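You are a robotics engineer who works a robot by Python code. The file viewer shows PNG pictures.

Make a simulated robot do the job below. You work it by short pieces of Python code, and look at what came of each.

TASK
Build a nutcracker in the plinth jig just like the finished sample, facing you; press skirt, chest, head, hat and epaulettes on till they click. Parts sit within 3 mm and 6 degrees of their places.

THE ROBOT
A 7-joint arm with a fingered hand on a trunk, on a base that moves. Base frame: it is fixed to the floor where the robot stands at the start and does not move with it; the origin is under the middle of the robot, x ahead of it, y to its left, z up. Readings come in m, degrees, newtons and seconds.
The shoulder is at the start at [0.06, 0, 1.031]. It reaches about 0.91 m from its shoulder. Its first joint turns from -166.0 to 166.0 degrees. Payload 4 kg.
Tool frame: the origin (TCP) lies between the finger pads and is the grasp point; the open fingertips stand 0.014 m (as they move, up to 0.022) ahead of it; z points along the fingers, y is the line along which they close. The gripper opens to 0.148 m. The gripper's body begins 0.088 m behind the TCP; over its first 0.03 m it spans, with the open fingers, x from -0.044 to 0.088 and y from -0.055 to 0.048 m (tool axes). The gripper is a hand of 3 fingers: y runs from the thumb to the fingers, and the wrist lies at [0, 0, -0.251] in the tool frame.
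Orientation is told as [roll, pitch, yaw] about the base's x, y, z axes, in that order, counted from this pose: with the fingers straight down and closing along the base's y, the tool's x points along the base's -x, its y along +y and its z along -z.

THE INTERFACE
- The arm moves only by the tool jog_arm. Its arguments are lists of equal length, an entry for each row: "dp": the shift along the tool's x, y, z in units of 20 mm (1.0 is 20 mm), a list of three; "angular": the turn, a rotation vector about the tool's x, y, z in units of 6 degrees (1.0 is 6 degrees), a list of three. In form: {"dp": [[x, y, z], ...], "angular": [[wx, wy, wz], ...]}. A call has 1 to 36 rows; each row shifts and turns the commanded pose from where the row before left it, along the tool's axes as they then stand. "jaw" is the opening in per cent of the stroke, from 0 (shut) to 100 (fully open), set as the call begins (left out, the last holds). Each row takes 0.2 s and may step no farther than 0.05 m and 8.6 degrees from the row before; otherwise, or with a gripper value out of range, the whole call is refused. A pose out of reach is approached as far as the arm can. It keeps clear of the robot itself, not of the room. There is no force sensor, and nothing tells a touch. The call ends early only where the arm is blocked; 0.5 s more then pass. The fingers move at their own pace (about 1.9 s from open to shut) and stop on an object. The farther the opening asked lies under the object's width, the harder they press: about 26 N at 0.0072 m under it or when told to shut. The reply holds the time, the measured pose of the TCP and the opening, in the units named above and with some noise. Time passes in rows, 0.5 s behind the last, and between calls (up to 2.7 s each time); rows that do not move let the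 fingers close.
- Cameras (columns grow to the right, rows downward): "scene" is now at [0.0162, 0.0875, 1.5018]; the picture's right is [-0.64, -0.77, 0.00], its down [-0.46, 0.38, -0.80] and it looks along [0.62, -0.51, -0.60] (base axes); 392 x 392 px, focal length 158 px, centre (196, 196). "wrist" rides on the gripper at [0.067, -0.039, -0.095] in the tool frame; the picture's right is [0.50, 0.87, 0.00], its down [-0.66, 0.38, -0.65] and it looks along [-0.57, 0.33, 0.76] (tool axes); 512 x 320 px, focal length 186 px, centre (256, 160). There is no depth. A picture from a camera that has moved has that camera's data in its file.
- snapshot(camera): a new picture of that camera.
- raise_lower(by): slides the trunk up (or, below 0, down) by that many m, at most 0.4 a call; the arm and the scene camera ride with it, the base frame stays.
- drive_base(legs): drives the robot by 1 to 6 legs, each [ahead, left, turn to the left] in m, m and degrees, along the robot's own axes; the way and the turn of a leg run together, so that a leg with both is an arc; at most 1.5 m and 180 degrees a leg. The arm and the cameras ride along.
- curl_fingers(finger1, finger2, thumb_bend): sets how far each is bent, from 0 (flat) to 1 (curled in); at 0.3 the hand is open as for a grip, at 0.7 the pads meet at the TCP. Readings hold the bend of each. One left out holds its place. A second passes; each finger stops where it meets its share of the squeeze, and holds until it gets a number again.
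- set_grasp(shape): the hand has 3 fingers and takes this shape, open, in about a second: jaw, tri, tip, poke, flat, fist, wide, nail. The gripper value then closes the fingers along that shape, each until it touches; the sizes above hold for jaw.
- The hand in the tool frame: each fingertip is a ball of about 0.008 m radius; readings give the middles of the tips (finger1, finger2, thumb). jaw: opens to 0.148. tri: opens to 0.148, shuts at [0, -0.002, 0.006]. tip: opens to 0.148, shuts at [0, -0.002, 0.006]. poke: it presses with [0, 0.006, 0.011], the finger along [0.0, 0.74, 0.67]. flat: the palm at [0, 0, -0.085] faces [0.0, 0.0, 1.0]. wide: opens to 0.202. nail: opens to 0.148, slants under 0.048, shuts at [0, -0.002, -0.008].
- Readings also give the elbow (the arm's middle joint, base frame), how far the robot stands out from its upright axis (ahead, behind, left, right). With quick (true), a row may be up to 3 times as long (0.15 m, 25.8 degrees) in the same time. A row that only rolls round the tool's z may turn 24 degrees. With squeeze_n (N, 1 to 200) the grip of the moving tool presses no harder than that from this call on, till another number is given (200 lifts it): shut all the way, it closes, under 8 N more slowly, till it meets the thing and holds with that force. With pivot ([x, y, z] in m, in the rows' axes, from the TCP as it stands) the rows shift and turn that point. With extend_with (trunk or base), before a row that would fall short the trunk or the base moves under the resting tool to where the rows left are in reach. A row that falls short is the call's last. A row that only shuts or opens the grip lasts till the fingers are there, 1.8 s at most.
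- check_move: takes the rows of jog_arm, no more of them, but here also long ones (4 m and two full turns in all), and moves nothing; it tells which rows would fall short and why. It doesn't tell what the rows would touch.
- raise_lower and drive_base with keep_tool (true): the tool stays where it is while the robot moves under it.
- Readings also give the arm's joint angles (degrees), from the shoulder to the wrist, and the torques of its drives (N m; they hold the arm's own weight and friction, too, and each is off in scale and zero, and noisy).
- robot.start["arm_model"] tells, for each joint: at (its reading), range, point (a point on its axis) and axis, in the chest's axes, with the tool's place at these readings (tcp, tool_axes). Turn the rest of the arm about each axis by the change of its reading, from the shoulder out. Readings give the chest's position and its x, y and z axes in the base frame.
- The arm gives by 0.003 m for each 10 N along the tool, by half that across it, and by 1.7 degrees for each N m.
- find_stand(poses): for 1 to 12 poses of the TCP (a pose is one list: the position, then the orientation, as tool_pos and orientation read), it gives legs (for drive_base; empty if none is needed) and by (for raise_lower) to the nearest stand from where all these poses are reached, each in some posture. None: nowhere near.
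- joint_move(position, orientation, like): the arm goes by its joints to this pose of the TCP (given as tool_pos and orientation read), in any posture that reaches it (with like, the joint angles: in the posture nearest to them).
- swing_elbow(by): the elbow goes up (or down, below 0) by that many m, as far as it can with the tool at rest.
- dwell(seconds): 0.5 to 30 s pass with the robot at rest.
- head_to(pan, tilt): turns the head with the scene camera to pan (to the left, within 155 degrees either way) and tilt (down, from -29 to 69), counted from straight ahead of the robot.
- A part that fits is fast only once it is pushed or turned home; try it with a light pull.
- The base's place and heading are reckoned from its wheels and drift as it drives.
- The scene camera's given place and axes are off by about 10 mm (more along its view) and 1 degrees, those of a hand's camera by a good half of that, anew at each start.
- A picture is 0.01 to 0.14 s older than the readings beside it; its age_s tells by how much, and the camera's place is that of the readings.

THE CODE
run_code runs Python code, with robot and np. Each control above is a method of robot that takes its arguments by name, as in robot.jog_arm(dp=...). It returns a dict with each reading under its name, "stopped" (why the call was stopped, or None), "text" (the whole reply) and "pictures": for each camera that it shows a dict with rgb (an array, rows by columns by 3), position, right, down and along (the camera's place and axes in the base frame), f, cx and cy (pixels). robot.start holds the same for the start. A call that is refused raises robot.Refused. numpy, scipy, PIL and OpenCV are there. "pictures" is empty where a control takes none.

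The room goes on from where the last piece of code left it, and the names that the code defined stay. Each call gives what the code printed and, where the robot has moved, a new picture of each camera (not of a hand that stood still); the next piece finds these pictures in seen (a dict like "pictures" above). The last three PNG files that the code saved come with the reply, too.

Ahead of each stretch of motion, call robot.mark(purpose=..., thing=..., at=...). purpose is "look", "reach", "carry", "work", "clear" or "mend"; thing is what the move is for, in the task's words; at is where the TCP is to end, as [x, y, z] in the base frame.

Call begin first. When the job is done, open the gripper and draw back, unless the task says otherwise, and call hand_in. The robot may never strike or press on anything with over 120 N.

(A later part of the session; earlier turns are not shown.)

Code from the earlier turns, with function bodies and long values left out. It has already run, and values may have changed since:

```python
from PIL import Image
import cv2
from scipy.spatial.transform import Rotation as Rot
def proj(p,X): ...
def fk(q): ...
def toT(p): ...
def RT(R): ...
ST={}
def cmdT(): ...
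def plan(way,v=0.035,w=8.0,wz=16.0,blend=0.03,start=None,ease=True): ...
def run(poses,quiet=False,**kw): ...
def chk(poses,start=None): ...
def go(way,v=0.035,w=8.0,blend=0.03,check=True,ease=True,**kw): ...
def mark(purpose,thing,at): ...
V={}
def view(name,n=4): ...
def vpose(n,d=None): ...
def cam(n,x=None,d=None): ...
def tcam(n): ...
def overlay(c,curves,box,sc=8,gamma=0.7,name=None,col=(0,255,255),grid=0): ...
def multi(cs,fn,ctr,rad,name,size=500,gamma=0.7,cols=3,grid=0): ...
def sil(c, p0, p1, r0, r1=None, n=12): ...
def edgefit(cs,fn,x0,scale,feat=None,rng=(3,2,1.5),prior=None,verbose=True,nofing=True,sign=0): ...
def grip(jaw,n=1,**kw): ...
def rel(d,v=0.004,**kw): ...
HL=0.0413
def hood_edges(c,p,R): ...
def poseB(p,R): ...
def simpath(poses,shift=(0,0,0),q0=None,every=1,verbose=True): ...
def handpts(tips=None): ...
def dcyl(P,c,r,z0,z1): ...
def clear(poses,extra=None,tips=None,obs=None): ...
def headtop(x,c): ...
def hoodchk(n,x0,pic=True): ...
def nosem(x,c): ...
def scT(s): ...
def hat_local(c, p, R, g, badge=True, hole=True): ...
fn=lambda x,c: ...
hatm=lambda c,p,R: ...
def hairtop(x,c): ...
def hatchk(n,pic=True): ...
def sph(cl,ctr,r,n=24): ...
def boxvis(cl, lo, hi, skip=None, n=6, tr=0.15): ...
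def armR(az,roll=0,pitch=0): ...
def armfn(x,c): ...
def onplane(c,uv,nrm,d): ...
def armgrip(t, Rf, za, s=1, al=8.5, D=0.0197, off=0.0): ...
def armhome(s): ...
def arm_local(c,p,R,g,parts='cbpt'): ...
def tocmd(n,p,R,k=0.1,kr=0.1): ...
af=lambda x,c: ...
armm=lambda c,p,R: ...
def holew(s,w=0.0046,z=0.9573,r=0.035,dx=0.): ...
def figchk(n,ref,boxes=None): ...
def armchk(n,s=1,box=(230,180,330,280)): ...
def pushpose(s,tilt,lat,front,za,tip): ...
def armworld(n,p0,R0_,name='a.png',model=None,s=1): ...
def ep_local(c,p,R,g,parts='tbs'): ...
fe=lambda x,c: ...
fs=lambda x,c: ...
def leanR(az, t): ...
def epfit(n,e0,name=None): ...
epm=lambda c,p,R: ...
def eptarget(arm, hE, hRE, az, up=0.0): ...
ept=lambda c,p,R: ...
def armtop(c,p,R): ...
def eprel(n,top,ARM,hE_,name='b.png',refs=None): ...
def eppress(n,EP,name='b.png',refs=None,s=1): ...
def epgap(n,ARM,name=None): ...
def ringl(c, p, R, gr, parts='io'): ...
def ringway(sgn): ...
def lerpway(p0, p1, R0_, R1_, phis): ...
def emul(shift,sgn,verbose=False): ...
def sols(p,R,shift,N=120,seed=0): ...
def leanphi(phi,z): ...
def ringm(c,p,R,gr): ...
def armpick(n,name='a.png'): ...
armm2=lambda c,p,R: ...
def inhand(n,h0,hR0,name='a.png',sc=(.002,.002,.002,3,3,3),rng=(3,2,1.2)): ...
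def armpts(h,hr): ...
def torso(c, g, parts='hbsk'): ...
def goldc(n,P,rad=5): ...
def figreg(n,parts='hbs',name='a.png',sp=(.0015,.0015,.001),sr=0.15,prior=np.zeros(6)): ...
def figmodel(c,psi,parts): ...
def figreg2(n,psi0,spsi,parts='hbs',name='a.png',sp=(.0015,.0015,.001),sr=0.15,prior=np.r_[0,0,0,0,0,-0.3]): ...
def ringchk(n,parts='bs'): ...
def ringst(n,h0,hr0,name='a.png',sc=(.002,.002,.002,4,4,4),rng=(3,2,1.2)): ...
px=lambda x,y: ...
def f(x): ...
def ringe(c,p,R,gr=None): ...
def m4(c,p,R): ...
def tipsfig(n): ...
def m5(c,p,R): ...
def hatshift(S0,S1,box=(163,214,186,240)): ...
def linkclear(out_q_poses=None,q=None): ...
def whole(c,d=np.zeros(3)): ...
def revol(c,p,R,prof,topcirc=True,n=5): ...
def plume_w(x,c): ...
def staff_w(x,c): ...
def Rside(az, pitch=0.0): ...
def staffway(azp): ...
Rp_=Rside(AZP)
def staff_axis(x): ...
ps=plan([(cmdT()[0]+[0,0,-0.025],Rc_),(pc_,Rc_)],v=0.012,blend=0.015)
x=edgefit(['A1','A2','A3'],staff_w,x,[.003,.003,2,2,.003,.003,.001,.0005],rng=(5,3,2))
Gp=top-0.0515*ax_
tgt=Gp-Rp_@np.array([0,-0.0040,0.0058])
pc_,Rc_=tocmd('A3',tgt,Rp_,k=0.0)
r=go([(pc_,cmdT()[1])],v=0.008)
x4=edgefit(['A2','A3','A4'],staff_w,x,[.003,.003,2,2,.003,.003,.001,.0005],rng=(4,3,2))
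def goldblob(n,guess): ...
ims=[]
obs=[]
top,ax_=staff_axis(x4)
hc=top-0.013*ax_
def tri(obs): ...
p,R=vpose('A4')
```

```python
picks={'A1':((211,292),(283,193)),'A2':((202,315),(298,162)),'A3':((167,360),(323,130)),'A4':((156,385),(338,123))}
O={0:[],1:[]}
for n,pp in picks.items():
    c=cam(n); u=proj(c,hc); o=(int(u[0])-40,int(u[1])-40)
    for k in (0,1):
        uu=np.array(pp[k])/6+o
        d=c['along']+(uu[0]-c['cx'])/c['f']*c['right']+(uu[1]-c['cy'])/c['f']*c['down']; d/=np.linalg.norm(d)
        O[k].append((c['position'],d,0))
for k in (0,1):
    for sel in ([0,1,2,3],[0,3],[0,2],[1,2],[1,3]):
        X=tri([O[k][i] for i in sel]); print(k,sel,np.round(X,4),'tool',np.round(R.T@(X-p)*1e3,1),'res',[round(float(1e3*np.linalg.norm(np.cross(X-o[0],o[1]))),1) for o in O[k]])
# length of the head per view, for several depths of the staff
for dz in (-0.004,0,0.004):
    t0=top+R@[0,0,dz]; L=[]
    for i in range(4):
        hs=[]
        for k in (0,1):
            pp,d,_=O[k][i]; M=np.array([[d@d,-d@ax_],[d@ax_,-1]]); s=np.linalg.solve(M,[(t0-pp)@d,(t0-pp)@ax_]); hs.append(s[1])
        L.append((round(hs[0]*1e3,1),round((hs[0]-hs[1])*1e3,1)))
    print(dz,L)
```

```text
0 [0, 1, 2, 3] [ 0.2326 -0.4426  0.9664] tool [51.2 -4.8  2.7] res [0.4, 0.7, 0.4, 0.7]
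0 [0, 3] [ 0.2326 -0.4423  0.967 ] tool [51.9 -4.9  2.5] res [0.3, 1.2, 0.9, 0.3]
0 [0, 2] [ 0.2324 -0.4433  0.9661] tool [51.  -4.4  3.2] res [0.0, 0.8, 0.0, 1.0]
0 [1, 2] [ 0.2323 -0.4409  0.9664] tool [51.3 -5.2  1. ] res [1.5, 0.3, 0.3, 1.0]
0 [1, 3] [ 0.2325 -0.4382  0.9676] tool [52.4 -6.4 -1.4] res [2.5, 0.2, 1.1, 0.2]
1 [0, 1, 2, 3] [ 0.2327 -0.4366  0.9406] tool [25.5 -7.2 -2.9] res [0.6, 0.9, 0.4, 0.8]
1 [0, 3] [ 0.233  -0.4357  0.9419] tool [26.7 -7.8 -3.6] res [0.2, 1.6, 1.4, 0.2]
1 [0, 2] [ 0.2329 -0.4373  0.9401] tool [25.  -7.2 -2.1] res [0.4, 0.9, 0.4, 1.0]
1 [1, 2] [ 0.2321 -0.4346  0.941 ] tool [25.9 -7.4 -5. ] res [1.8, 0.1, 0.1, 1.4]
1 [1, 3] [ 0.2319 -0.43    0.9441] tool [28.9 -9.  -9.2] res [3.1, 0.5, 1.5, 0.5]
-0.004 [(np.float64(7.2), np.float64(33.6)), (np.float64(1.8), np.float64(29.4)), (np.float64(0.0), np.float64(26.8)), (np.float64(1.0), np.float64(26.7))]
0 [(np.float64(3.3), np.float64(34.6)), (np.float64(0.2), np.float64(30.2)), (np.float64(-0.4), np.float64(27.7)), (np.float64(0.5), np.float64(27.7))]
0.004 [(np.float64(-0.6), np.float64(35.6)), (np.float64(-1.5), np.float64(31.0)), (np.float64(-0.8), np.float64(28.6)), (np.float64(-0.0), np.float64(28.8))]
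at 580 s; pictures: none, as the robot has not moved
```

```python
r=grip(0,n=1,squeeze_n=7)
r=grip(0,n=3)
view('A5'); 
multi(['A4','A5'],lambda c:staff_w(x4,c),[0.234,-0.445,0.89],0.10,'b.png',size=900)
```

```text
t 581.5 T [ 0.226  -0.4428  0.9145] rpy [154.3  89.9 -93.4] phi -63.4 err mm [-0.7 -3.2 -3.3] deg [ 0.28 -0.11  0.21] w 0.0066 stop None
  q [-7.2, 65.3, -19.2, 116.5, -114.2, 74.4, -82.6] tau [-0.15, -21.42, -2.15, -1.3, 0.1, 1.46, -0.02] bend [0.69, 0.68, 0.67]
  tips [[0.0066, 0.0053, 0.007], [-0.0107, 0.006, 0.006], [-0.0006, -0.0141, 0.0061]]
t 582.3 T [ 0.2262 -0.4426  0.9157] rpy [149.5  89.9 -98.2] phi -68.2 err mm [-0.5 -3.  -2.1] deg [ 0.28 -0.1   0.21] w 0.0062 stop None
  q [-7.2, 65.4, -19.2, 116.3, -114.2, 74.3, -82.6] tau [-0.23, -21.13, -2.0, -0.68, 0.44, 1.53, -0.02] bend [0.71, 0.71, 0.67]
  tips [[0.0048, 0.0041, 0.004], [-0.0069, 0.0036, 0.0039], [0.0002, -0.0102, 0.005]]
A5 mount [ 0.067  -0.0415 -0.0953] [-36.83 -21.33  57.34] | vs cmd [ 0.0654 -0.0393 -0.0926] [-36.73 -21.7   57.41]
at 582 s; pictures: scene, wrist, b.png
```

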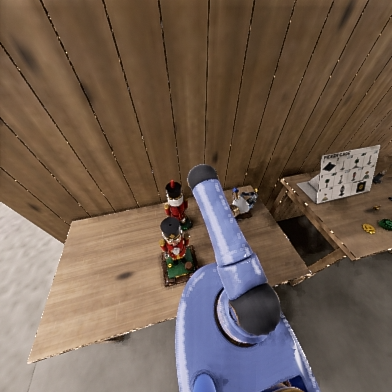

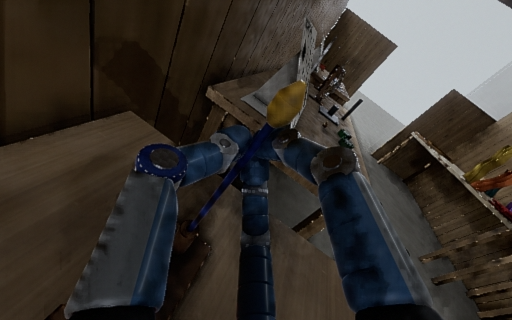

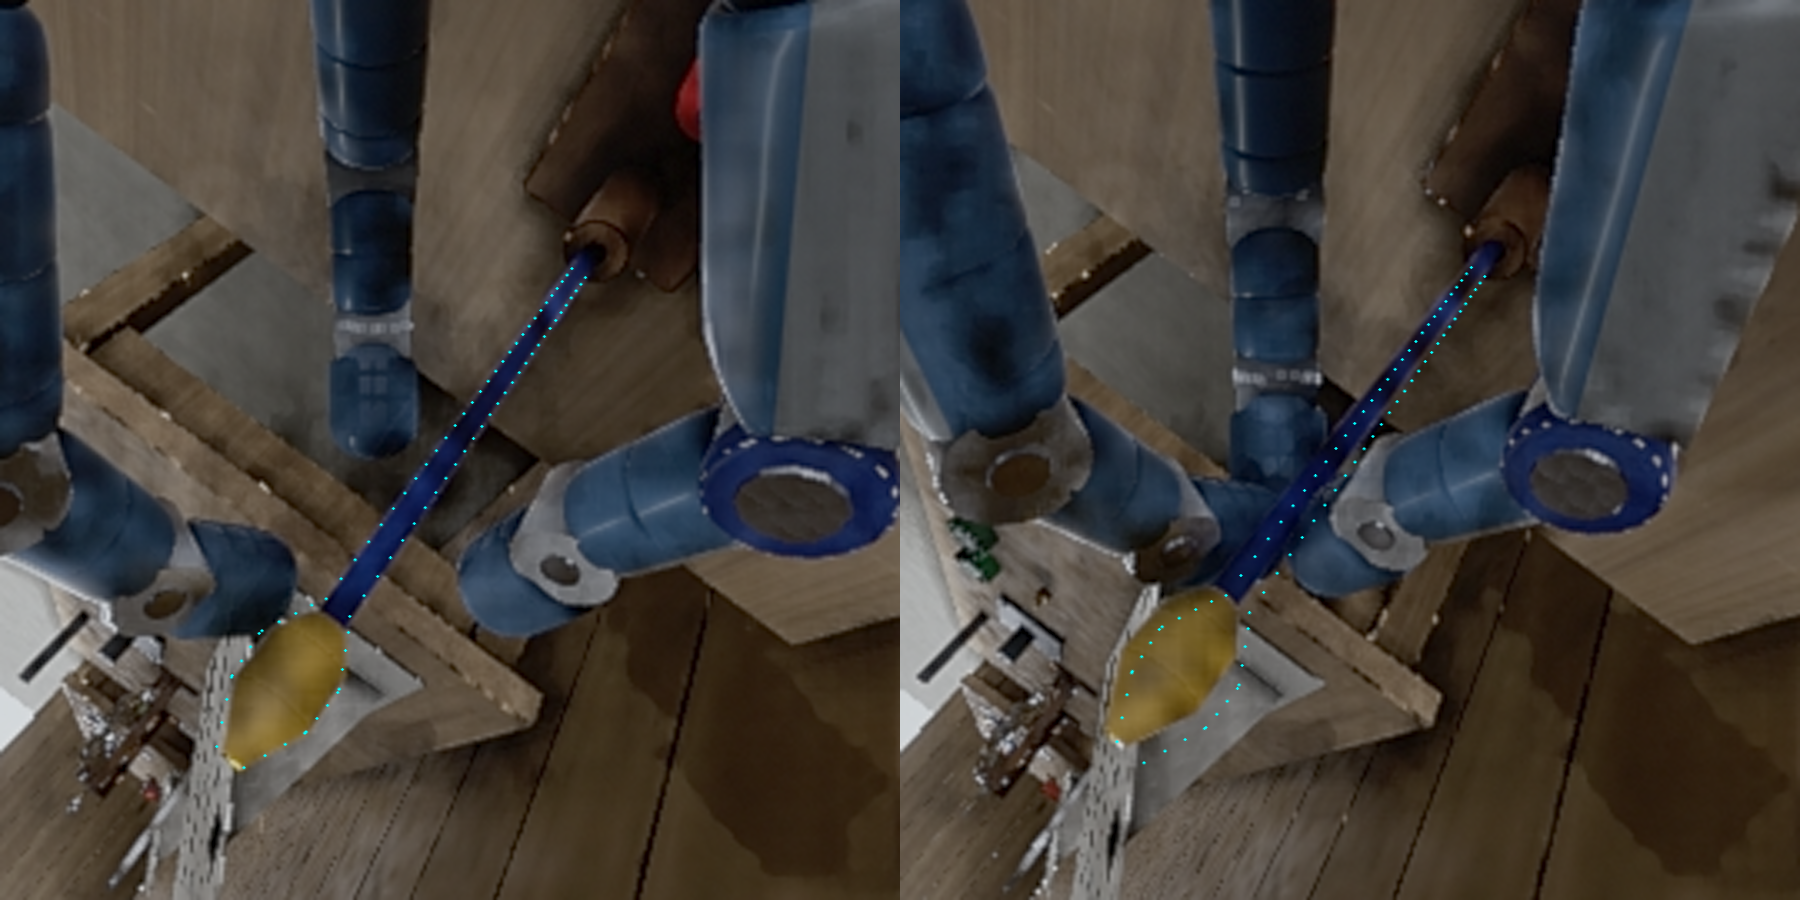

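```python
view('A5',n=8)
def staff_t(c,p,R,head=True,L0=0.03,L1=0.21):
    # p: top of staff, R[:,2]: up along the staff
    a=R[:,2]
    cu=sil(c,p-L1*a,p-L0*a,RROD,n=40)
    if head: cu=cu+revol(c,p,R,HPROF,False,4)
    return cu
RROD=0.0027; HPROF=[(-0.0277,0.0035),(-0.0195,0.0075),(-0.0105,0.0072),(0,0.0020)]
ims=[]
for n in ['A4','A5']:
    c=tcam(n); tips=np.array(V[n]['r']['fingertips'])
    ims.append(overlay(c,[sph(c,t,0.0075) for t in tips],(190,130,330,260),7,gamma=0.55))
Image.fromarray(np.hstack(ims)).save('b.png')
print(ST['r']['fingertips'],ST['r']['bend'])
```

```text
A5 mount [ 0.067  -0.0415 -0.0953] [-36.83 -21.33  57.34] | vs cmd [ 0.0654 -0.0393 -0.0926] [-36.73 -21.7   57.41]
[[0.0048, 0.0041, 0.004], [-0.0069, 0.0036, 0.0039], [0.0002, -0.0102, 0.005]] [0.71, 0.71, 0.67]
at 582 s; pictures: b.png
```

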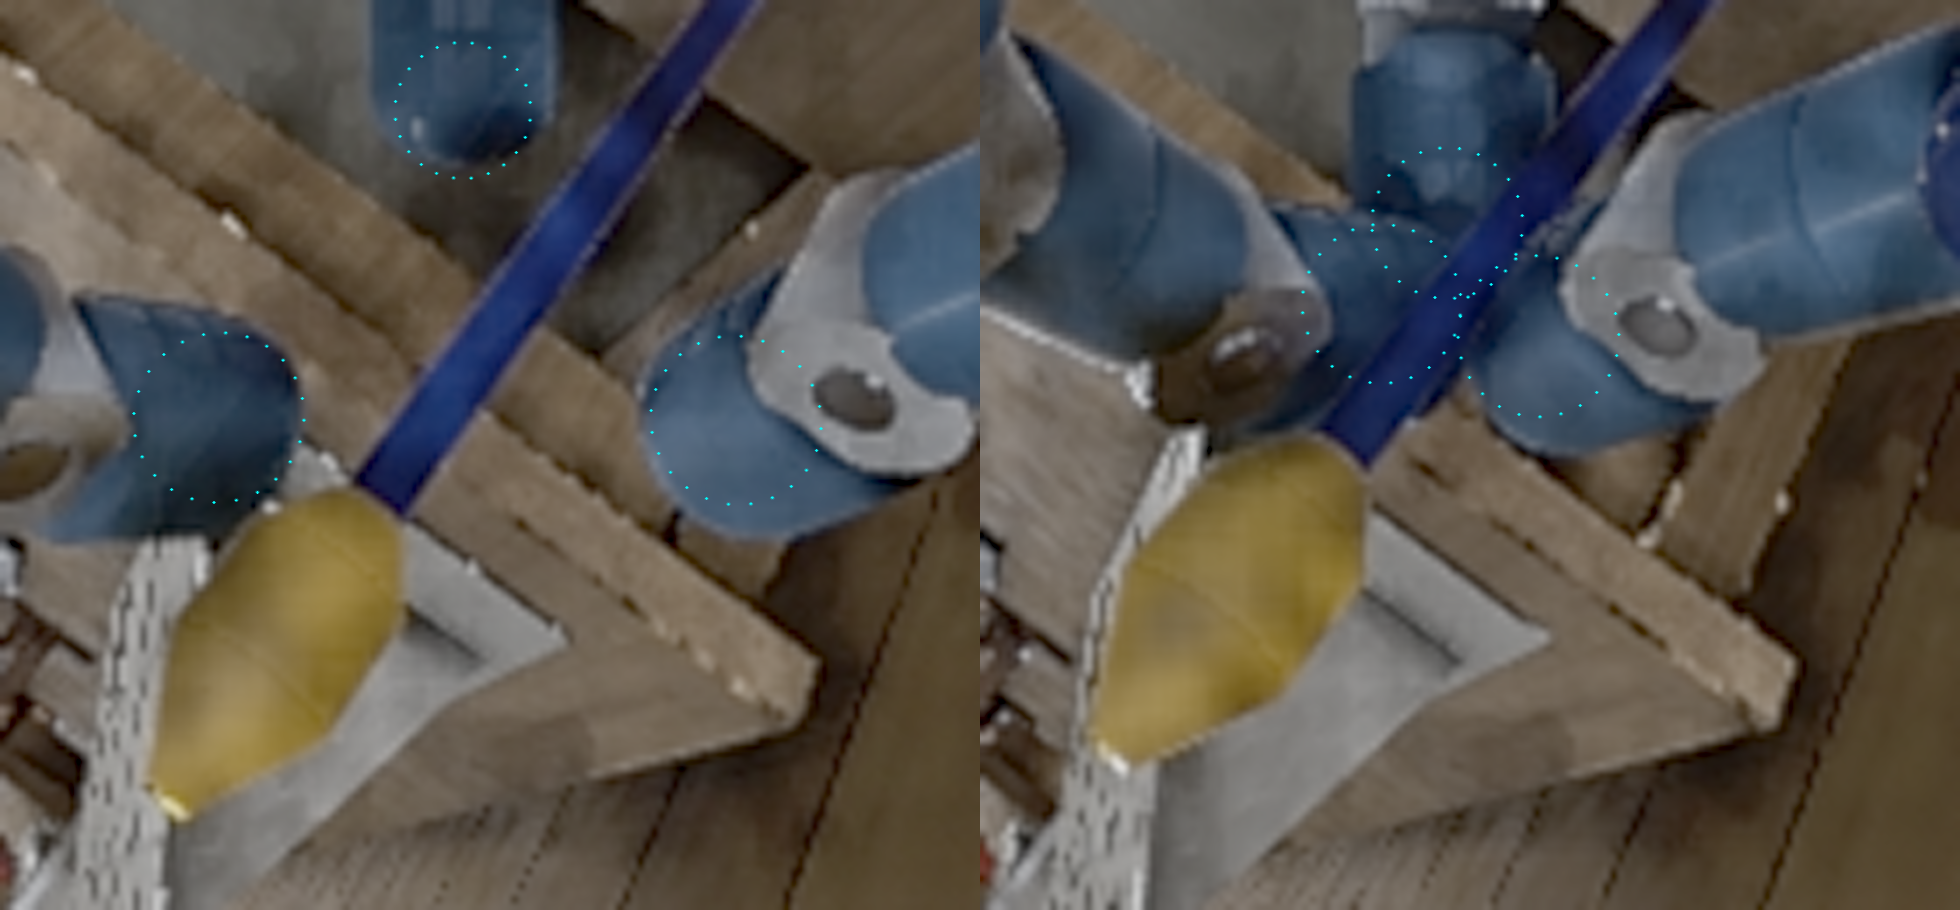

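```python
def rodplane(n,guess_fn=None,pts=None):
    c=tcam(n); D=[]
    for u in pts:
        d=c['along']+(u[0]-c['cx'])/c['f']*c['right']+(u[1]-c['cy'])/c['f']*c['down']; D.append(d/np.linalg.norm(d))
    nn=np.cross(D[0],D[1]); nn/=np.linalg.norm(nn); return c['position'],nn,D
for n,pts in (('A4',[(190+380/7,130+500/7),(190+735/7,130)]),('A5',[(190+(1345-980)/7,130+450/7),(190+(1695-980)/7,130)])):
    P,nn,D=rodplane(n,pts=pts)
    print(n,'cam',P,[(z,round(1e3*(P[1]-(nn[0]*(0-P[0])+nn[2]*(z*1e-3-P[2]))/nn[1]),1)) for z in (-8,-4,0,4,8)])
```

```text
A4 cam [ 0.0666 -0.038  -0.0949] [(-8, np.float64(-9.7)), (-4, np.float64(-8.3)), (0, np.float64(-7.0)), (4, np.float64(-5.6)), (8, np.float64(-4.2))]
A5 cam [ 0.0666 -0.038  -0.0949] [(-8, np.float64(-7.0)), (-4, np.float64(-5.4)), (0, np.float64(-3.9)), (4, np.float64(-2.3)), (8, np.float64(-0.7))]
at 582 s; pictures: none, as the robot has not moved
```

```python
mark('mend','staff',cmdT()[0])
r=grip(16,n=3)
view('A6',n=8)
ims=[]
for n in ['A4','A5','A6']:
    c=tcam(n); tips=np.array(V[n]['r']['fingertips'])
    ims.append(overlay(c,[sph(c,t,0.0075) for t in tips],(195,70,335,260),4.6,gamma=0.55,grid=10))
Image.fromarray(np.hstack(ims)).save('b.png')
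```

```text
t 583.7 T [ 0.2271 -0.4413  0.9132] rpy [ 147.1   89.8 -100.6] phi -70.6 err mm [ 0.4 -1.7 -4.6] deg [ 0.18 -0.08  0.21] w 0.0236 stop None
  q [-7.2, 65.3, -19.2, 116.5, -114.2, 74.3, -82.6] tau [-0.11, -21.42, -2.25, -1.42, 0.12, 1.59, -0.02] bend [0.64, 0.64, 0.64]
  tips [[0.0167, 0.0099, 0.0058], [-0.0176, 0.0099, 0.0063], [-0.0002, -0.0206, 0.0054]]
A6 mount [ 0.0697 -0.0399 -0.0953] [-36.84 -21.42  57.36] | vs cmd [ 0.0654 -0.0391 -0.0935] [-36.71 -21.7   57.4 ]
at 584 s; pictures: scene, wrist, b.png
```

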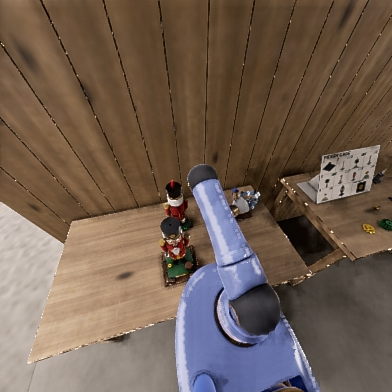

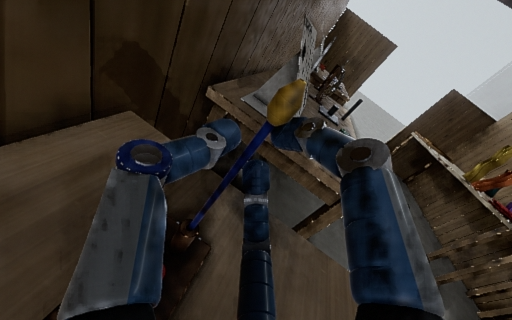

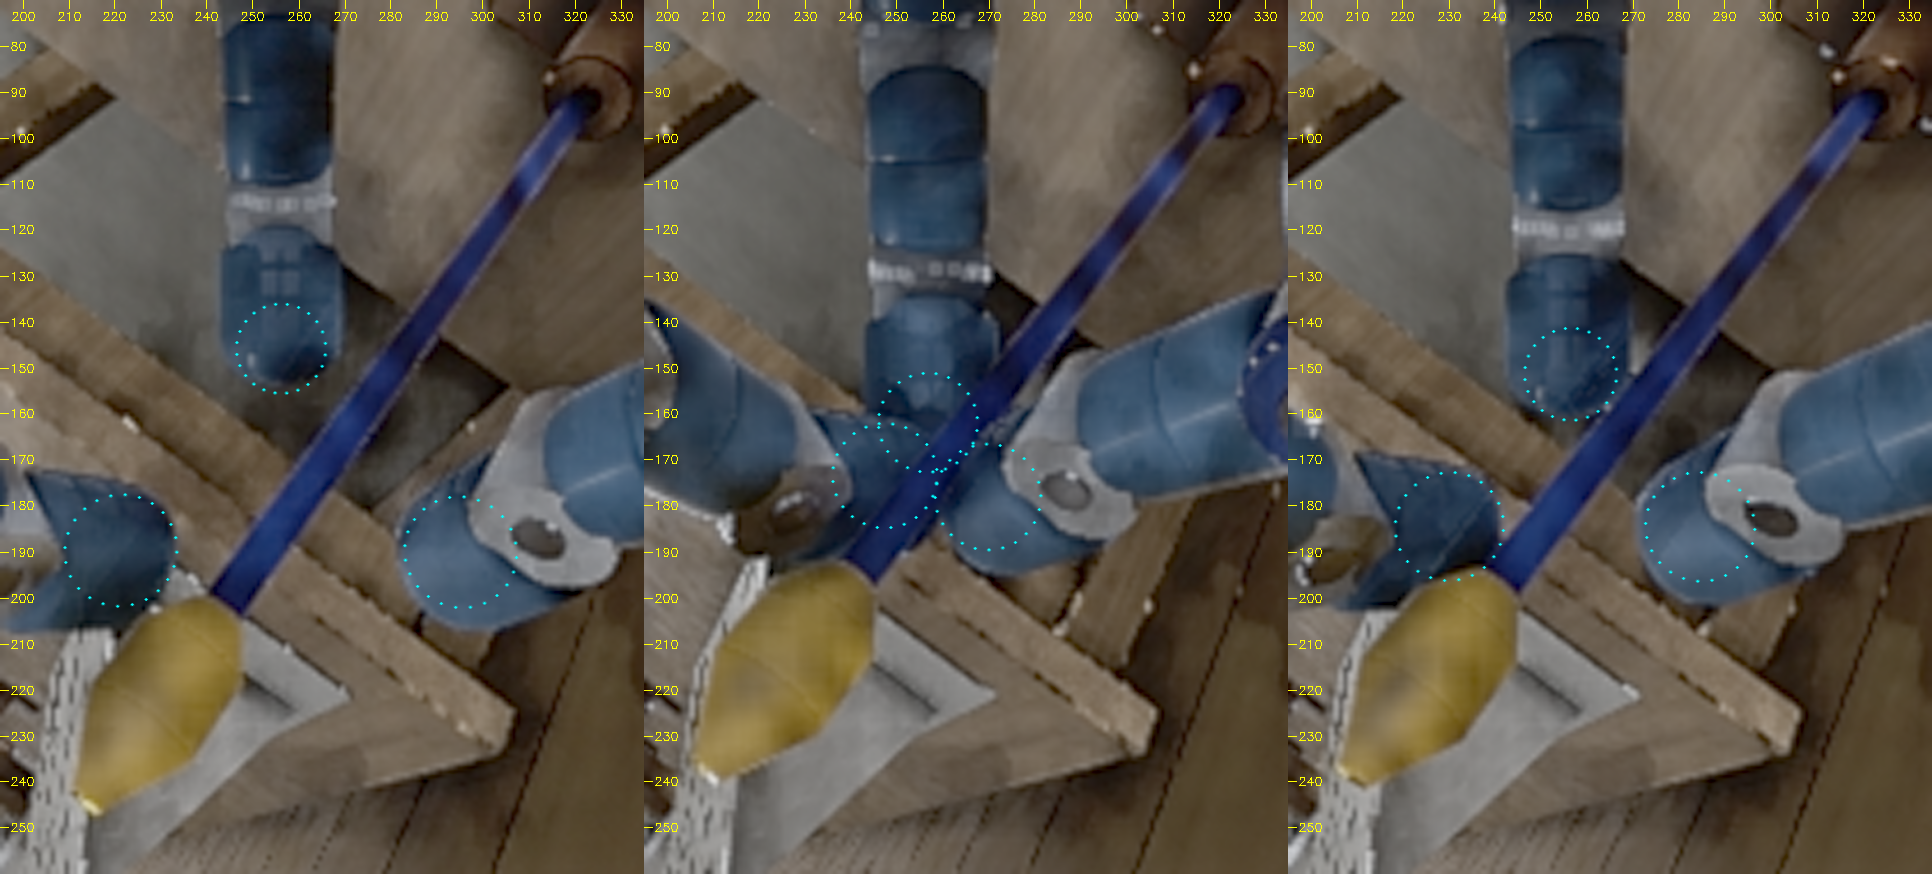

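```python
def ray_t(n,u):
    c=tcam(n); d=c['along']+(u[0]-c['cx'])/c['f']*c['right']+(u[1]-c['cy'])/c['f']*c['down']; return c['position'],d/np.linalg.norm(d)
pk={'A4':((214.5,245.5),(244.5,201)),'A5':((208.5,238.5),(242,194.5)),'A6':((209,239.5),(242.5,196.5))}
for z4 in (-0.002,0.004):
    P,d=ray_t('A4',pk['A4'][1]); X=P+d*(z4-0.001-P[2])/d[2]; P,d=ray_t('A4',pk['A4'][0]); Xt=P+d*(z4-0.002-P[2])/d[2]
    print('z4',z4,'head length',round(1e3*np.linalg.norm(Xt-X),1))
    for n in pk:
        P,d=ray_t(n,pk[n][1]); Y=P+d*(X[0]-P[0])/d[0]; P,d=ray_t(n,pk[n][0]); Yt=P+d*(Xt[0]-P[0])/d[0]
        print('  ',n,np.round(Y*1e3,1),np.round(Yt*1e3,1))
# joint fit with A3 (23 mm farther back) where both neck and tip are well seen
ims=[]
for n in ['A3','A4','A5','A6']:
    c=tcam(n); ims.append(overlay(c,[],(195,185,265,255),7,gamma=0.6,grid=10))
Image.fromarray(np.hstack(ims)).save('b.png')
for n in ['A1','A2','A3','A4','A5','A6']: print(n,vpose(n)[0],np.round(np.degrees(Rot.from_matrix(vpose(n)[1]@Rp_.T).as_rotvec()),2),V[n]['r']['joint angles'])
```

```text
z4 -0.002 head length 26.8
   A4 [26.2 -7.4 -3. ] [52.9 -7.8 -4. ]
   A5 [26.2 -6.2 -8.9] [ 52.9  -5.9 -10.8]
   A6 [26.2 -6.3 -7. ] [52.9 -5.8 -9.4]
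z4 0.004 head length 28.5
   A4 [23.5 -5.4  3. ] [52.  -5.8  2. ]
   A5 [23.5 -4.1 -3.3] [52.  -3.8 -5.2]
   A6 [23.5 -4.3 -1.2] [52.  -3.7 -3.7]
A1 [ 0.2144 -0.3982  1.0411] [ 0.43 -0.11 -0.12] [-14.0, 41.2, -20.1, 129.3, -110.8, 73.4, -95.4]
A2 [ 0.214  -0.3977  0.9616] [ 0.42 -0.13 -0.14] [-12.6, 55.6, -17.8, 124.3, -109.4, 75.5, -86.2]
A3 [ 0.2181 -0.4201  0.9142] [-0.16  0.07  0.35] [-9.1, 64.8, -17.5, 118.6, -111.8, 76.3, -82.2]
A4 [ 0.2271 -0.4421  0.9152] [-0.13 -0.01  0.42] [-7.2, 65.3, -19.2, 116.4, -114.1, 74.4, -82.6]
A5 [ 0.2275 -0.442   0.9157] [-0.11 -0.    0.39] [-7.2, 65.4, -19.2, 116.3, -114.2, 74.3, -82.6]
A6 [ 0.2276 -0.441   0.9145] [-0.16  0.01  0.4 ] [-7.2, 65.3, -19.2, 116.5, -114.2, 74.3, -82.6]
at 584 s; pictures: b.png
```

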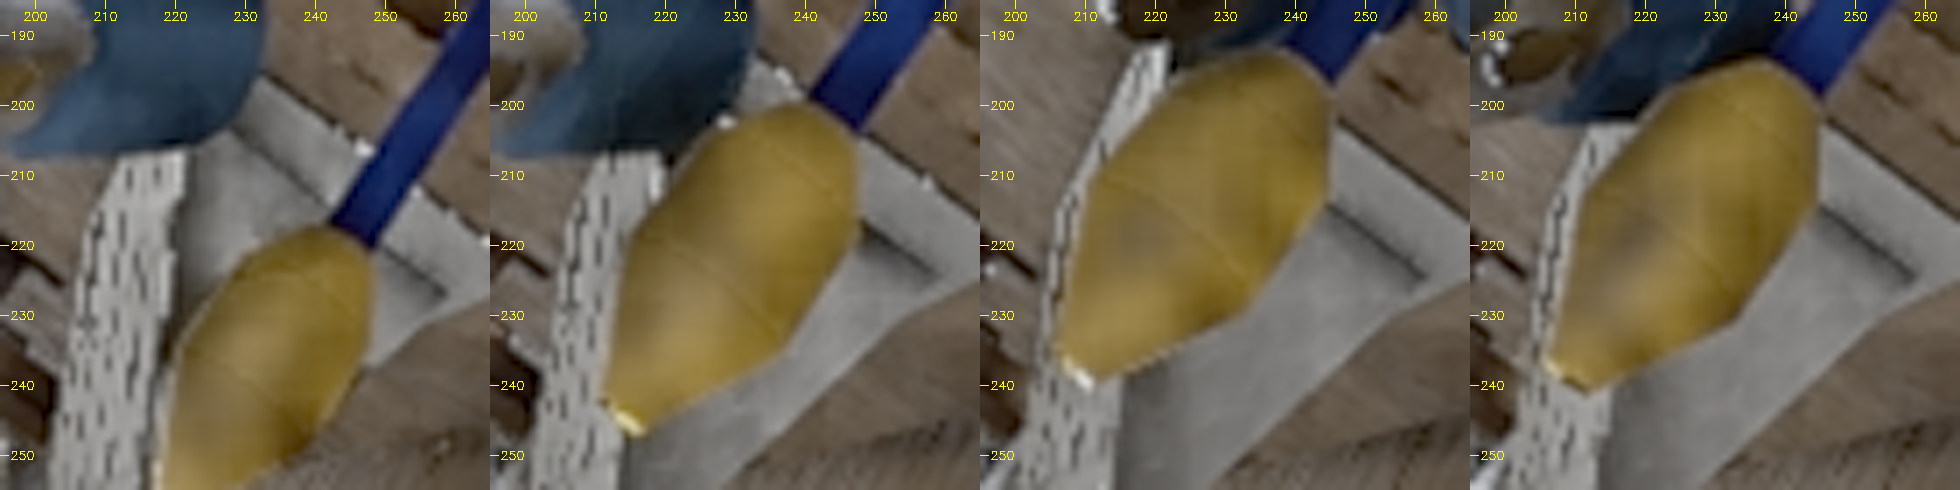

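```python
def fkT(r=None):
    r=ST['r'] if r is None else r
    ch=np.array(r['chest position']); A=np.array(r['chest axes']).T; p,R,_=fk(np.array(r['joint angles'],float)); return toT(ch+A@p),RT(A@R)
f0=np.mean([fkT(V[n]['r'])[0] for n in ('A4','A5','A6')],0)
r=rel(Rp_@np.array([0,0,-0.0075]),v=0.004)
view('A7',n=8)
print('moved (tool)',Rp_.T@(fkT()[0]-f0)*1e3, Rp_.T@(vpose('A7')[0]-np.mean([vpose(n)[0] for n in ('A4','A5','A6')],0))*1e3)
ims=[]
for n in ['A6','A7']:
    c=tcam(n); tips=np.array(V[n]['r']['fingertips'])
    ims.append(overlay(c,[sph(c,t,0.0075) for t in tips],(195,130,315,260),7,gamma=0.55,grid=10))
Image.fromarray(np.hstack(ims)).save('b.png')
```

```text
t 584.8 T [ 0.223  -0.4327  0.9133] rpy [-112.4   90.     0. ] phi 30.0 err mm [-0.9 -0.1 -4.5] deg [ 0.38 -0.11  0.31] w 0.0236 stop None
  q [-8.0, 65.1, -18.8, 117.3, -113.4, 74.9, -82.3] tau [-0.23, -20.82, -2.12, -1.59, 0.23, 1.71, 0.02] bend [0.64, 0.64, 0.64]
A7 mount [ 0.0674 -0.0408 -0.0941] [-37.04 -21.28  57.33] | vs cmd [ 0.0636 -0.0392 -0.0943] [-36.89 -21.79  57.4 ]
moved (tool) [ 0.4085  0.2961 -7.941 ] [-1.6327 -0.269  -9.5136]
at 585 s; pictures: scene, wrist, b.png
```

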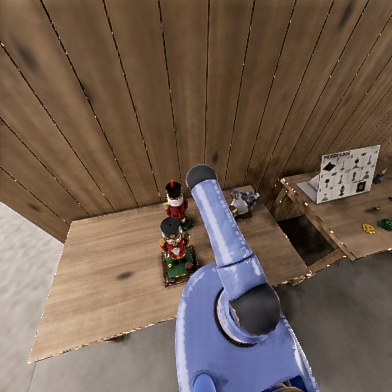

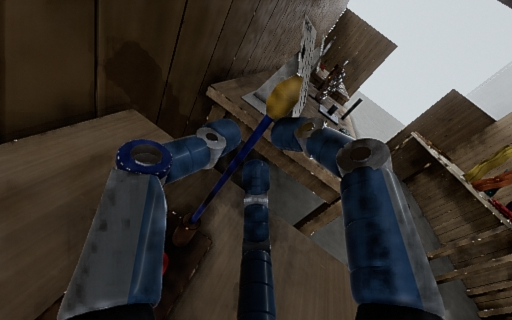

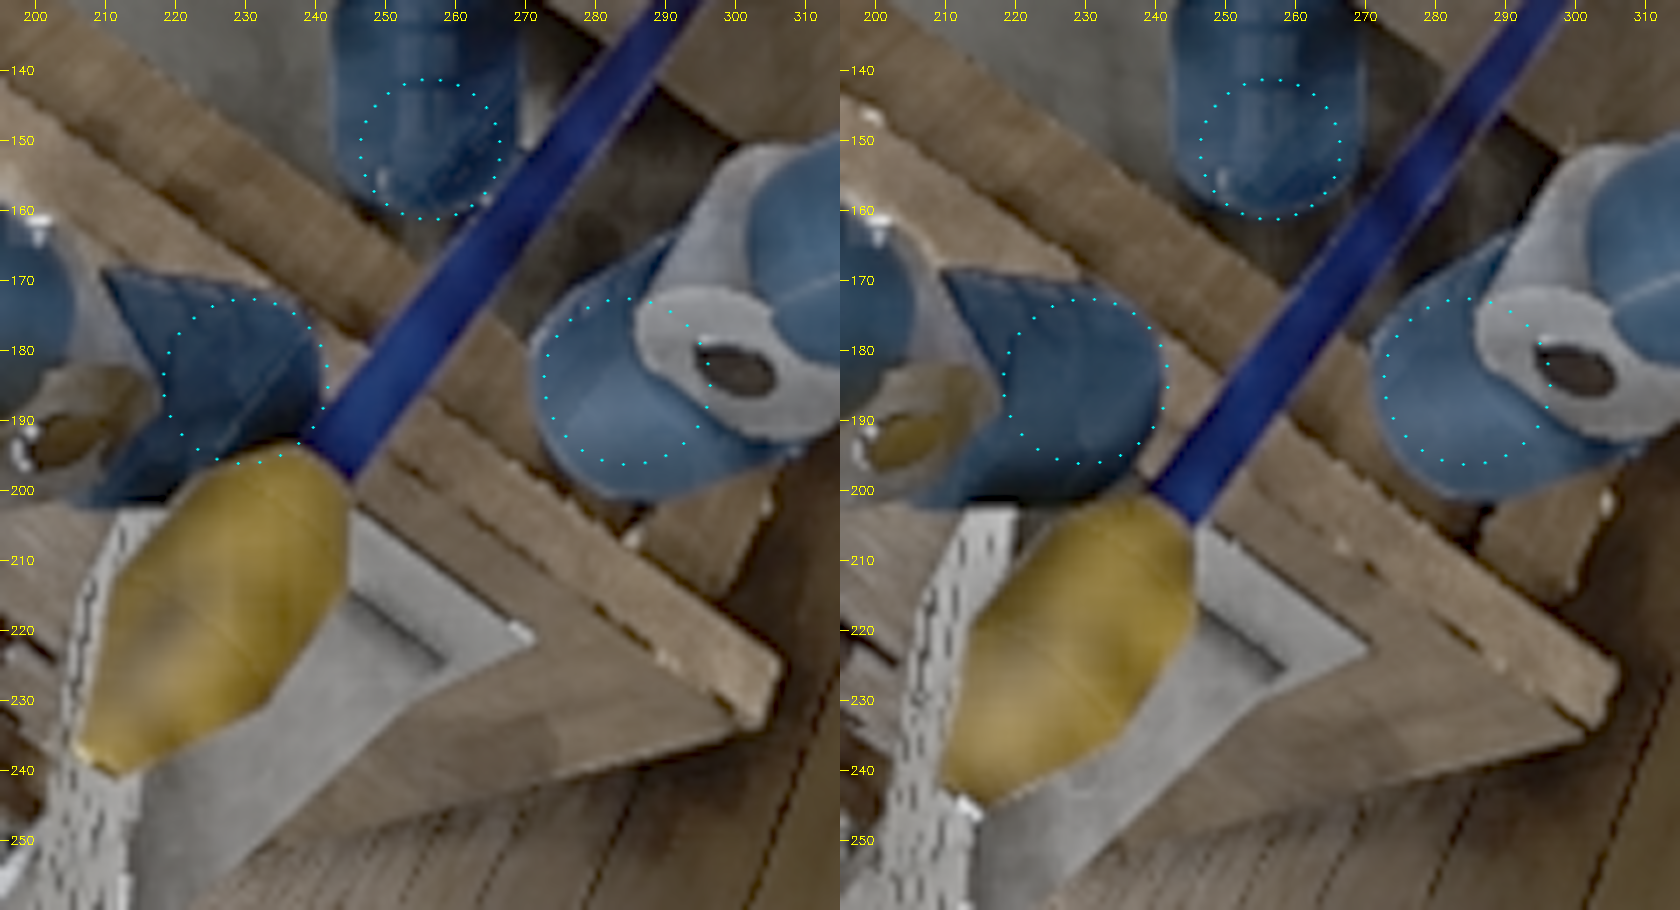

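```python
def headm(x,c):
    # x: top xyz (tool), lean y, lean z (deg), r1, r2
    a=np.array([1,np.tan(np.radians(x[3])),np.tan(np.radians(x[4]))]); a/=np.linalg.norm(a)
    u=np.cross([0,1,0],a); u/=np.linalg.norm(u); R=np.c_[u,np.cross(a,u),a]; p=np.array(x[:3])
    prof=[(-HL,0.0033),(-HL*HF[0],x[5]),(-HL*HF[1],x[6]),(0,0.0018)]
    cu=revol(c,p,R,prof,False,6)+sil(c,p-0.16*a,p-0.03*a,RROD,n=40)
    t=p-c['position']; t/=np.linalg.norm(t); s=np.cross(t,a); s/=np.linalg.norm(s)
    cu.append(np.array([p+s*k*0.0006 for k in range(-2,3)]))
    q=p-HL*a+0.003*np.cross(s,a)*np.sign(np.cross(s,a)@t)*0
    return cu
HL=0.0277; HF=[0.70,0.40]; RROD=0.0027
ims=[]
for n,t0 in (('A3',(52,-5,25)),('A4',(52,-6.5,0)),('A5',(52,-4.5,-6)),('A6',(52,-4.5,-5)),('A7',(53,-4.5,3))):
    c=tcam(n)
    xx=edgefit([c],headm,np.r_[np.array(t0)*1e-3,0,-3,0.0075,0.0072],[.003,.003,.006,1.5,1,.0005,.0005],rng=(3,2,1.5),verbose=False,nofing=False)
    print(n,np.round(xx[:3]*1e3,1),np.round(xx[3:5],1),np.round(xx[5:]*1e3,2),'at grip',np.round((xx[1:3]-xx[0]*np.tan(np.radians(xx[3:5])))*1e3,1))
    ims.append(overlay(c,headm(xx,c),(195,180,275,275),5,gamma=0.6))
Image.fromarray(np.hstack(ims)).save('b.png')
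for n,u in (('A6',(242.5,196.5)),('A7',(243,202.5))):
    P,d=ray_t(n,u); print(n,[np.round((P+d*(z*1e-3-P[2])/d[2])*1e3,1) for z in (-4,0,4)])
```

```text
A3 [51.7 -3.9 27.4] [ 0.3 -3.9] [7.52 7.76] at grip [-4.1 30.9]
A4 [51.5 -4.7  2.6] [-0.1 -3.9] [7.72 7.31] at grip [-4.6  6.2]
A5 [51.4 -3.1 -4.9] [ 0.7 -4.7] [7.74 7.39] at grip [-3.8 -0.7]
A6 [52.2 -3.6 -4.4] [ 0.7 -4.6] [7.52 7.24] at grip [-4.2 -0.2]
A7 [52.  -3.4  3.7] [ 0.8 -4.6] [7.58 7.2 ] at grip [-4.1  7.9]
A6 [array([24.8, -5.3, -4. ]), array([22.9, -3.8,  0. ]), array([21.1, -2.4,  4. ])]
A7 [array([27.8, -7.5, -4. ]), array([26. , -6.1,  0. ]), array([24.3, -4.8,  4. ])]
at 585 s; pictures: b.png
```

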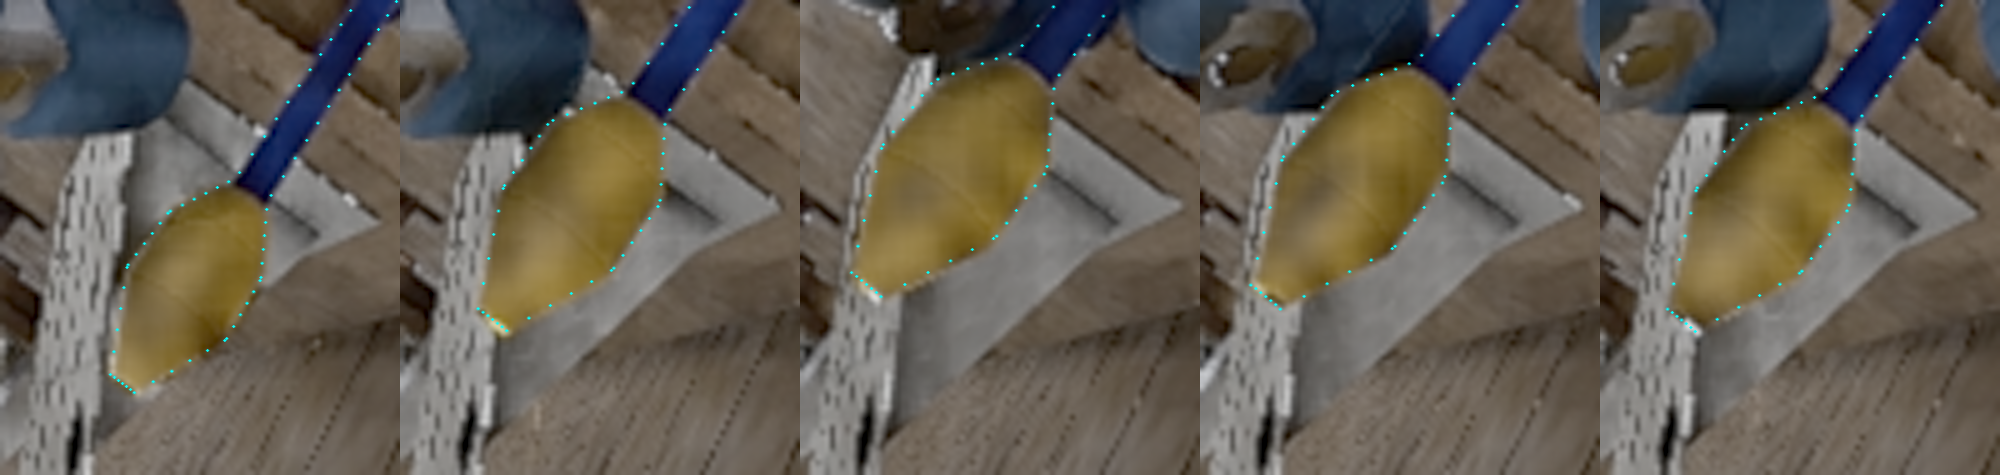

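```python
r=rel(Rp_@np.array([0,0,-0.002]),v=0.004)
r=grip(6.5,n=4,squeeze_n=5)
def stf(n,t0,l=(0.5,-4.5),show_=True):
    view(n,n=8); c=tcam(n)
    xx=edgefit([c],headm,np.r_[np.array(t0)*1e-3,l,0.00758,0.00725],[.003,.003,.006,1.5,1,.0001,.0001],rng=(3,2,1.5),verbose=False,nofing=False)
    print(n,np.round(xx[:3]*1e3,1),np.round(xx[3:5],1),np.round(xx[5:]*1e3,2),'at grip',np.round((xx[1:3]-xx[0]*np.tan(np.radians(xx[3:5])))*1e3,1))
    tips=np.array(V[n]['r']['fingertips'])
    if show_: overlay(c,headm(xx,c)+[sph(c,t,0.0075) for t in tips],(195,70,345,260),6,gamma=0.55,grid=10,name='b.png')
    return xx
xx=stf('A8',(52,-3.5,5.5))
```

```text
t 585.5 T [ 0.2226 -0.4323  0.9144] rpy [ 136.9   89.8 -110.7] phi -80.7 err mm [-0.6 -1.6 -3.4] deg [ 0.19 -0.04  0.31] w 0.0236 stop None
  q [-8.2, 65.0, -18.6, 117.6, -113.1, 75.0, -82.3] tau [-0.14, -21.57, -2.2, -1.22, 0.19, 1.6, -0.04] bend [0.64, 0.64, 0.64]
t 586.9 T [ 0.2227 -0.4325  0.9142] rpy [ 146.7   89.9 -101. ] phi -71.0 err mm [-0.4 -1.7 -3.6] deg [ 0.28 -0.09  0.21] w 0.0102 stop None
  q [-8.2, 65.0, -18.6, 117.5, -113.1, 75.0, -82.3] tau [-0.15, -21.44, -2.2, -1.29, 0.12, 1.59, -0.02] bend [0.68, 0.68, 0.67]
  tips [[0.0097, 0.0053, 0.0053], [-0.0098, 0.0062, 0.0049], [0.0004, -0.0124, 0.0057]]
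A8 mount [ 0.0681 -0.0407 -0.0964] [-36.96 -21.31  57.4 ] | vs cmd [ 0.065  -0.0391 -0.0949] [-36.87 -21.67  57.47]
A8 [51.6 -2.1 10.8] [ 0.4 -5.6] [7.57 7.26] at grip [-2.4 15.9]
at 587 s; pictures: scene, wrist, b.png
```

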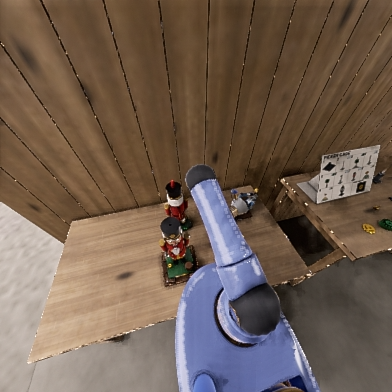

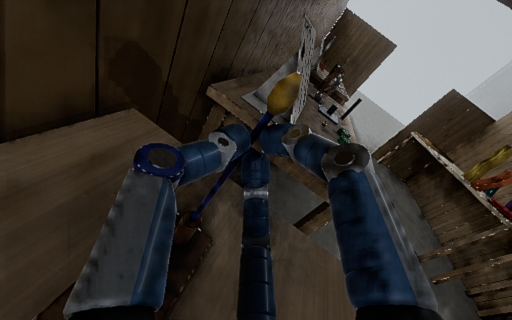

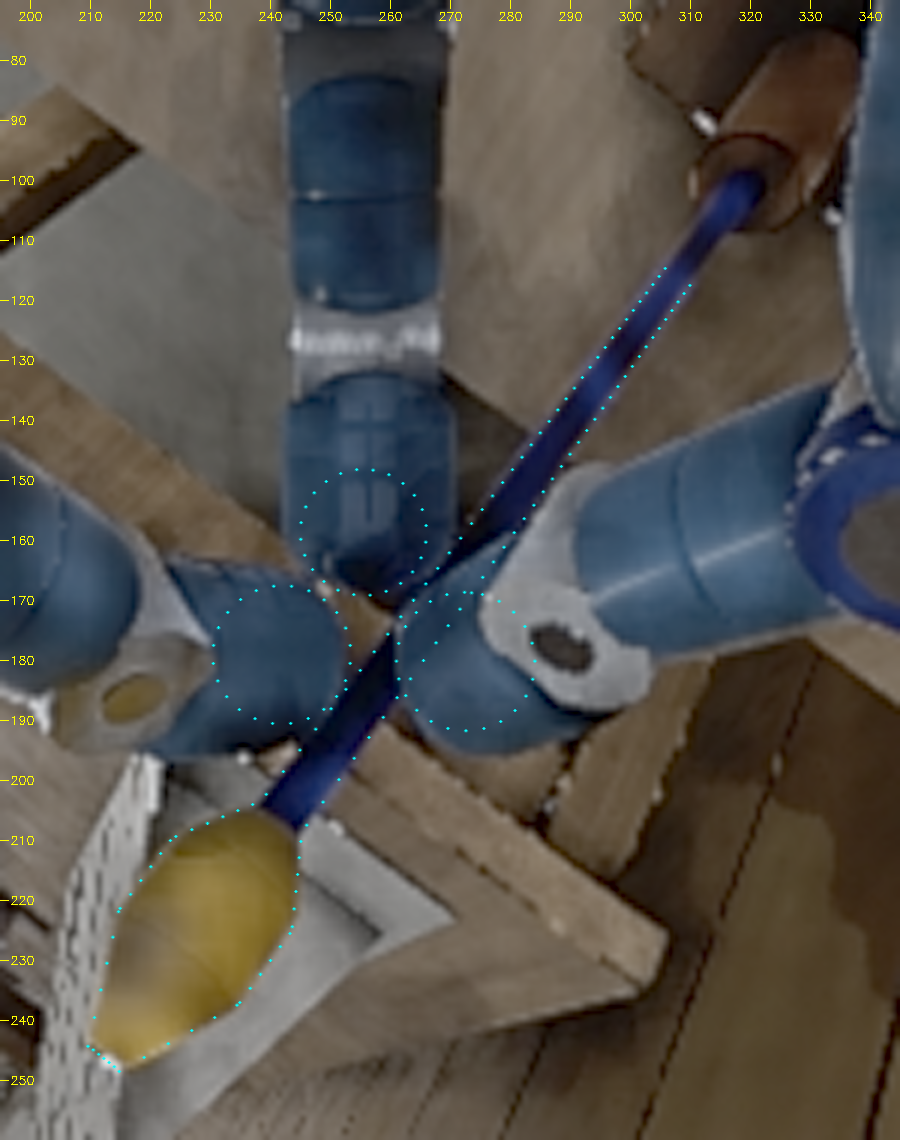

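```python
for n,v in V.items():
    r_=v.get('r',{})
    if r_.get('shape') in ('nail','tip','tri'):
        print(n,r_['shape'],r_['grip_width'],r_['bend'],(np.array(r_['fingertips'])*1e3).round(1).tolist())
```

```text
q9 nail 0.0346 [0.66, 0.66, 0.54] [[21.2, 11.7, -8.1], [-22.2, 12.4, -7.5], [0.0, -25.1, -7.8]]
q10 nail 0.034 [0.66, 0.66, 0.54] [[21.2, 11.7, -8.1], [-22.2, 12.4, -7.5], [0.0, -25.1, -7.8]]
q11 nail 0.034 [0.66, 0.66, 0.54] [[21.2, 11.7, -8.1], [-22.2, 12.4, -7.5], [0.0, -25.1, -7.8]]
q12 nail 0.034 [0.66, 0.66, 0.54] [[21.2, 11.7, -8.1], [-22.2, 12.4, -7.5], [0.0, -25.1, -7.8]]
q13 nail 0.034 [0.66, 0.66, 0.54] [[21.2, 11.7, -8.1], [-22.2, 12.4, -7.5], [0.1, -24.1, -8.8]]
q14 nail 0.0223 [0.71, 0.71, 0.57] [[15.8, 8.8, -9.2], [-14.8, 8.3, -8.2], [0.0, -18.7, -9.8]]
q15 nail 0.0204 [0.71, 0.71, 0.57] [[14.3, 7.7, -8.7], [-14.8, 8.3, -8.2], [0.0, -19.1, -9.4]]
q16 nail 0.0331 [0.66, 0.66, 0.54] [[21.2, 11.6, -8.1], [-20.9, 11.9, -8.7], [-0.4, -25.1, -8.0]]
q17 nail 0.0338 [0.66, 0.66, 0.54] [[21.2, 11.6, -8.1], [-20.9, 11.9, -8.7], [-0.4, -25.1, -8.0]]
q18 nail 0.0223 [0.71, 0.71, 0.56] [[15.3, 8.6, -9.2], [-15.7, 8.1, -8.3], [0.1, -19.4, -10.2]]
q19 nail 0.0214 [0.71, 0.7, 0.57] [[15.3, 8.6, -9.2], [-15.9, 8.3, -8.0], [-0.4, -19.1, -8.2]]
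r0 nail 0.0224 [0.71, 0.71, 0.56] [[16.3, 7.2, -7.8], [-16.0, 7.1, -8.3], [-0.5, -19.2, -9.8]]
r1 nail 0.022 [0.71, 0.71, 0.56] [[15.9, 7.2, -8.8], [-17.1, 8.4, -9.4], [-0.5, -19.2, -9.8]]
r2 nail 0.022 [0.71, 0.71, 0.56] [[14.6, 8.5, -8.3], [-16.1, 7.6, -7.7], [-0.5, -19.2, -9.8]]
r3 nail 0.022 [0.71, 0.71, 0.56] [[14.6, 8.5, -8.3], [-16.1, 7.6, -7.7], [-0.5, -19.2, -9.8]]
r4 nail 0.0308 [0.67, 0.66, 0.55] [[20.1, 12.1, -8.2], [-19.6, 10.5, -8.8], [0.1, -23.8, -8.3]]
y0 nail 0.0348 [0.65, 0.65, 0.54] [[21.6, 13.9, -8.0], [-21.8, 13.2, -7.9], [0.4, -24.7, -9.4]]
y1 nail 0.0348 [0.65, 0.65, 0.54] [[21.6, 13.9, -8.0], [-21.8, 13.2, -7.9], [0.4, -24.7, -9.4]]
y2 nail 0.0348 [0.65, 0.65, 0.54] [[21.6, 13.9, -8.0], [-21.8, 13.2, -7.9], [0.3, -24.0, -9.0]]
y3 nail 0.0222 [0.71, 0.71, 0.57] [[14.7, 9.6, -9.1], [-15.0, 7.7, -9.3], [-0.8, -19.4, -8.7]]
y4 nail 0.0221 [0.71, 0.71, 0.57] [[15.1, 7.6, -8.6], [-15.6, 7.8, -7.0], [-0.8, -19.4, -8.7]]
y5 nail 0.022 [0.71, 0.71, 0.57] [[16.4, 7.5, -9.3], [-15.6, 7.8, -7.0], [-0.8, -19.4, -8.7]]
y6 nail 0.0221 [0.7, 0.71, 0.57] [[16.4, 7.5, -9.3], [-15.6, 7.8, -7.0], [-0.8, -19.4, -8.7]]
y7 nail 0.0221 [0.7, 0.71, 0.57] [[16.4, 7.5, -9.3], [-15.6, 7.8, -7.0], [-0.8, -19.4, -8.7]]
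y8 nail 0.0223 [0.7, 0.71, 0.57] [[16.4, 7.5, -9.3], [-15.6, 7.8, -7.0], [-0.4, -19.0, -10.1]]
y9 nail 0.0222 [0.7, 0.71, 0.57] [[16.4, 7.5, -9.3], [-15.6, 7.8, -7.0], [0.1, -18.6, -8.9]]
y10 nail 0.0223 [0.71, 0.71, 0.57] [[16.4, 7.5, -9.3], [-15.6, 7.8, -7.0], [0.1, -18.6, -8.9]]
y11 nail 0.0307 [0.67, 0.66, 0.55] [[19.4, 10.5, -7.5], [-21.4, 11.5, -7.0], [-0.2, -24.2, -8.2]]
at 587 s; pictures: none, as the robot has not moved
```

```python
ims=[]
for n in ['y0','y4','r4']:
    c=tcam(n); tips=np.array(V[n]['r']['fingertips'])
    ims.append(overlay(c,[sph(c,t,0.0075) for t in tips],(170,90,350,230),5.5,gamma=0.55,grid=10))
c=tcam('A2'); tips=np.array(V['A2']['r']['fingertips'])
ims.append(overlay(c,[sph(c,t,0.0075) for t in tips],(170,90,350,230),5.5,gamma=0.55,grid=10))
Image.fromarray(np.vstack([np.hstack(ims[:2]),np.hstack(ims[2:])])).save('b.png')
```

```text
at 587 s; pictures: b.png
```

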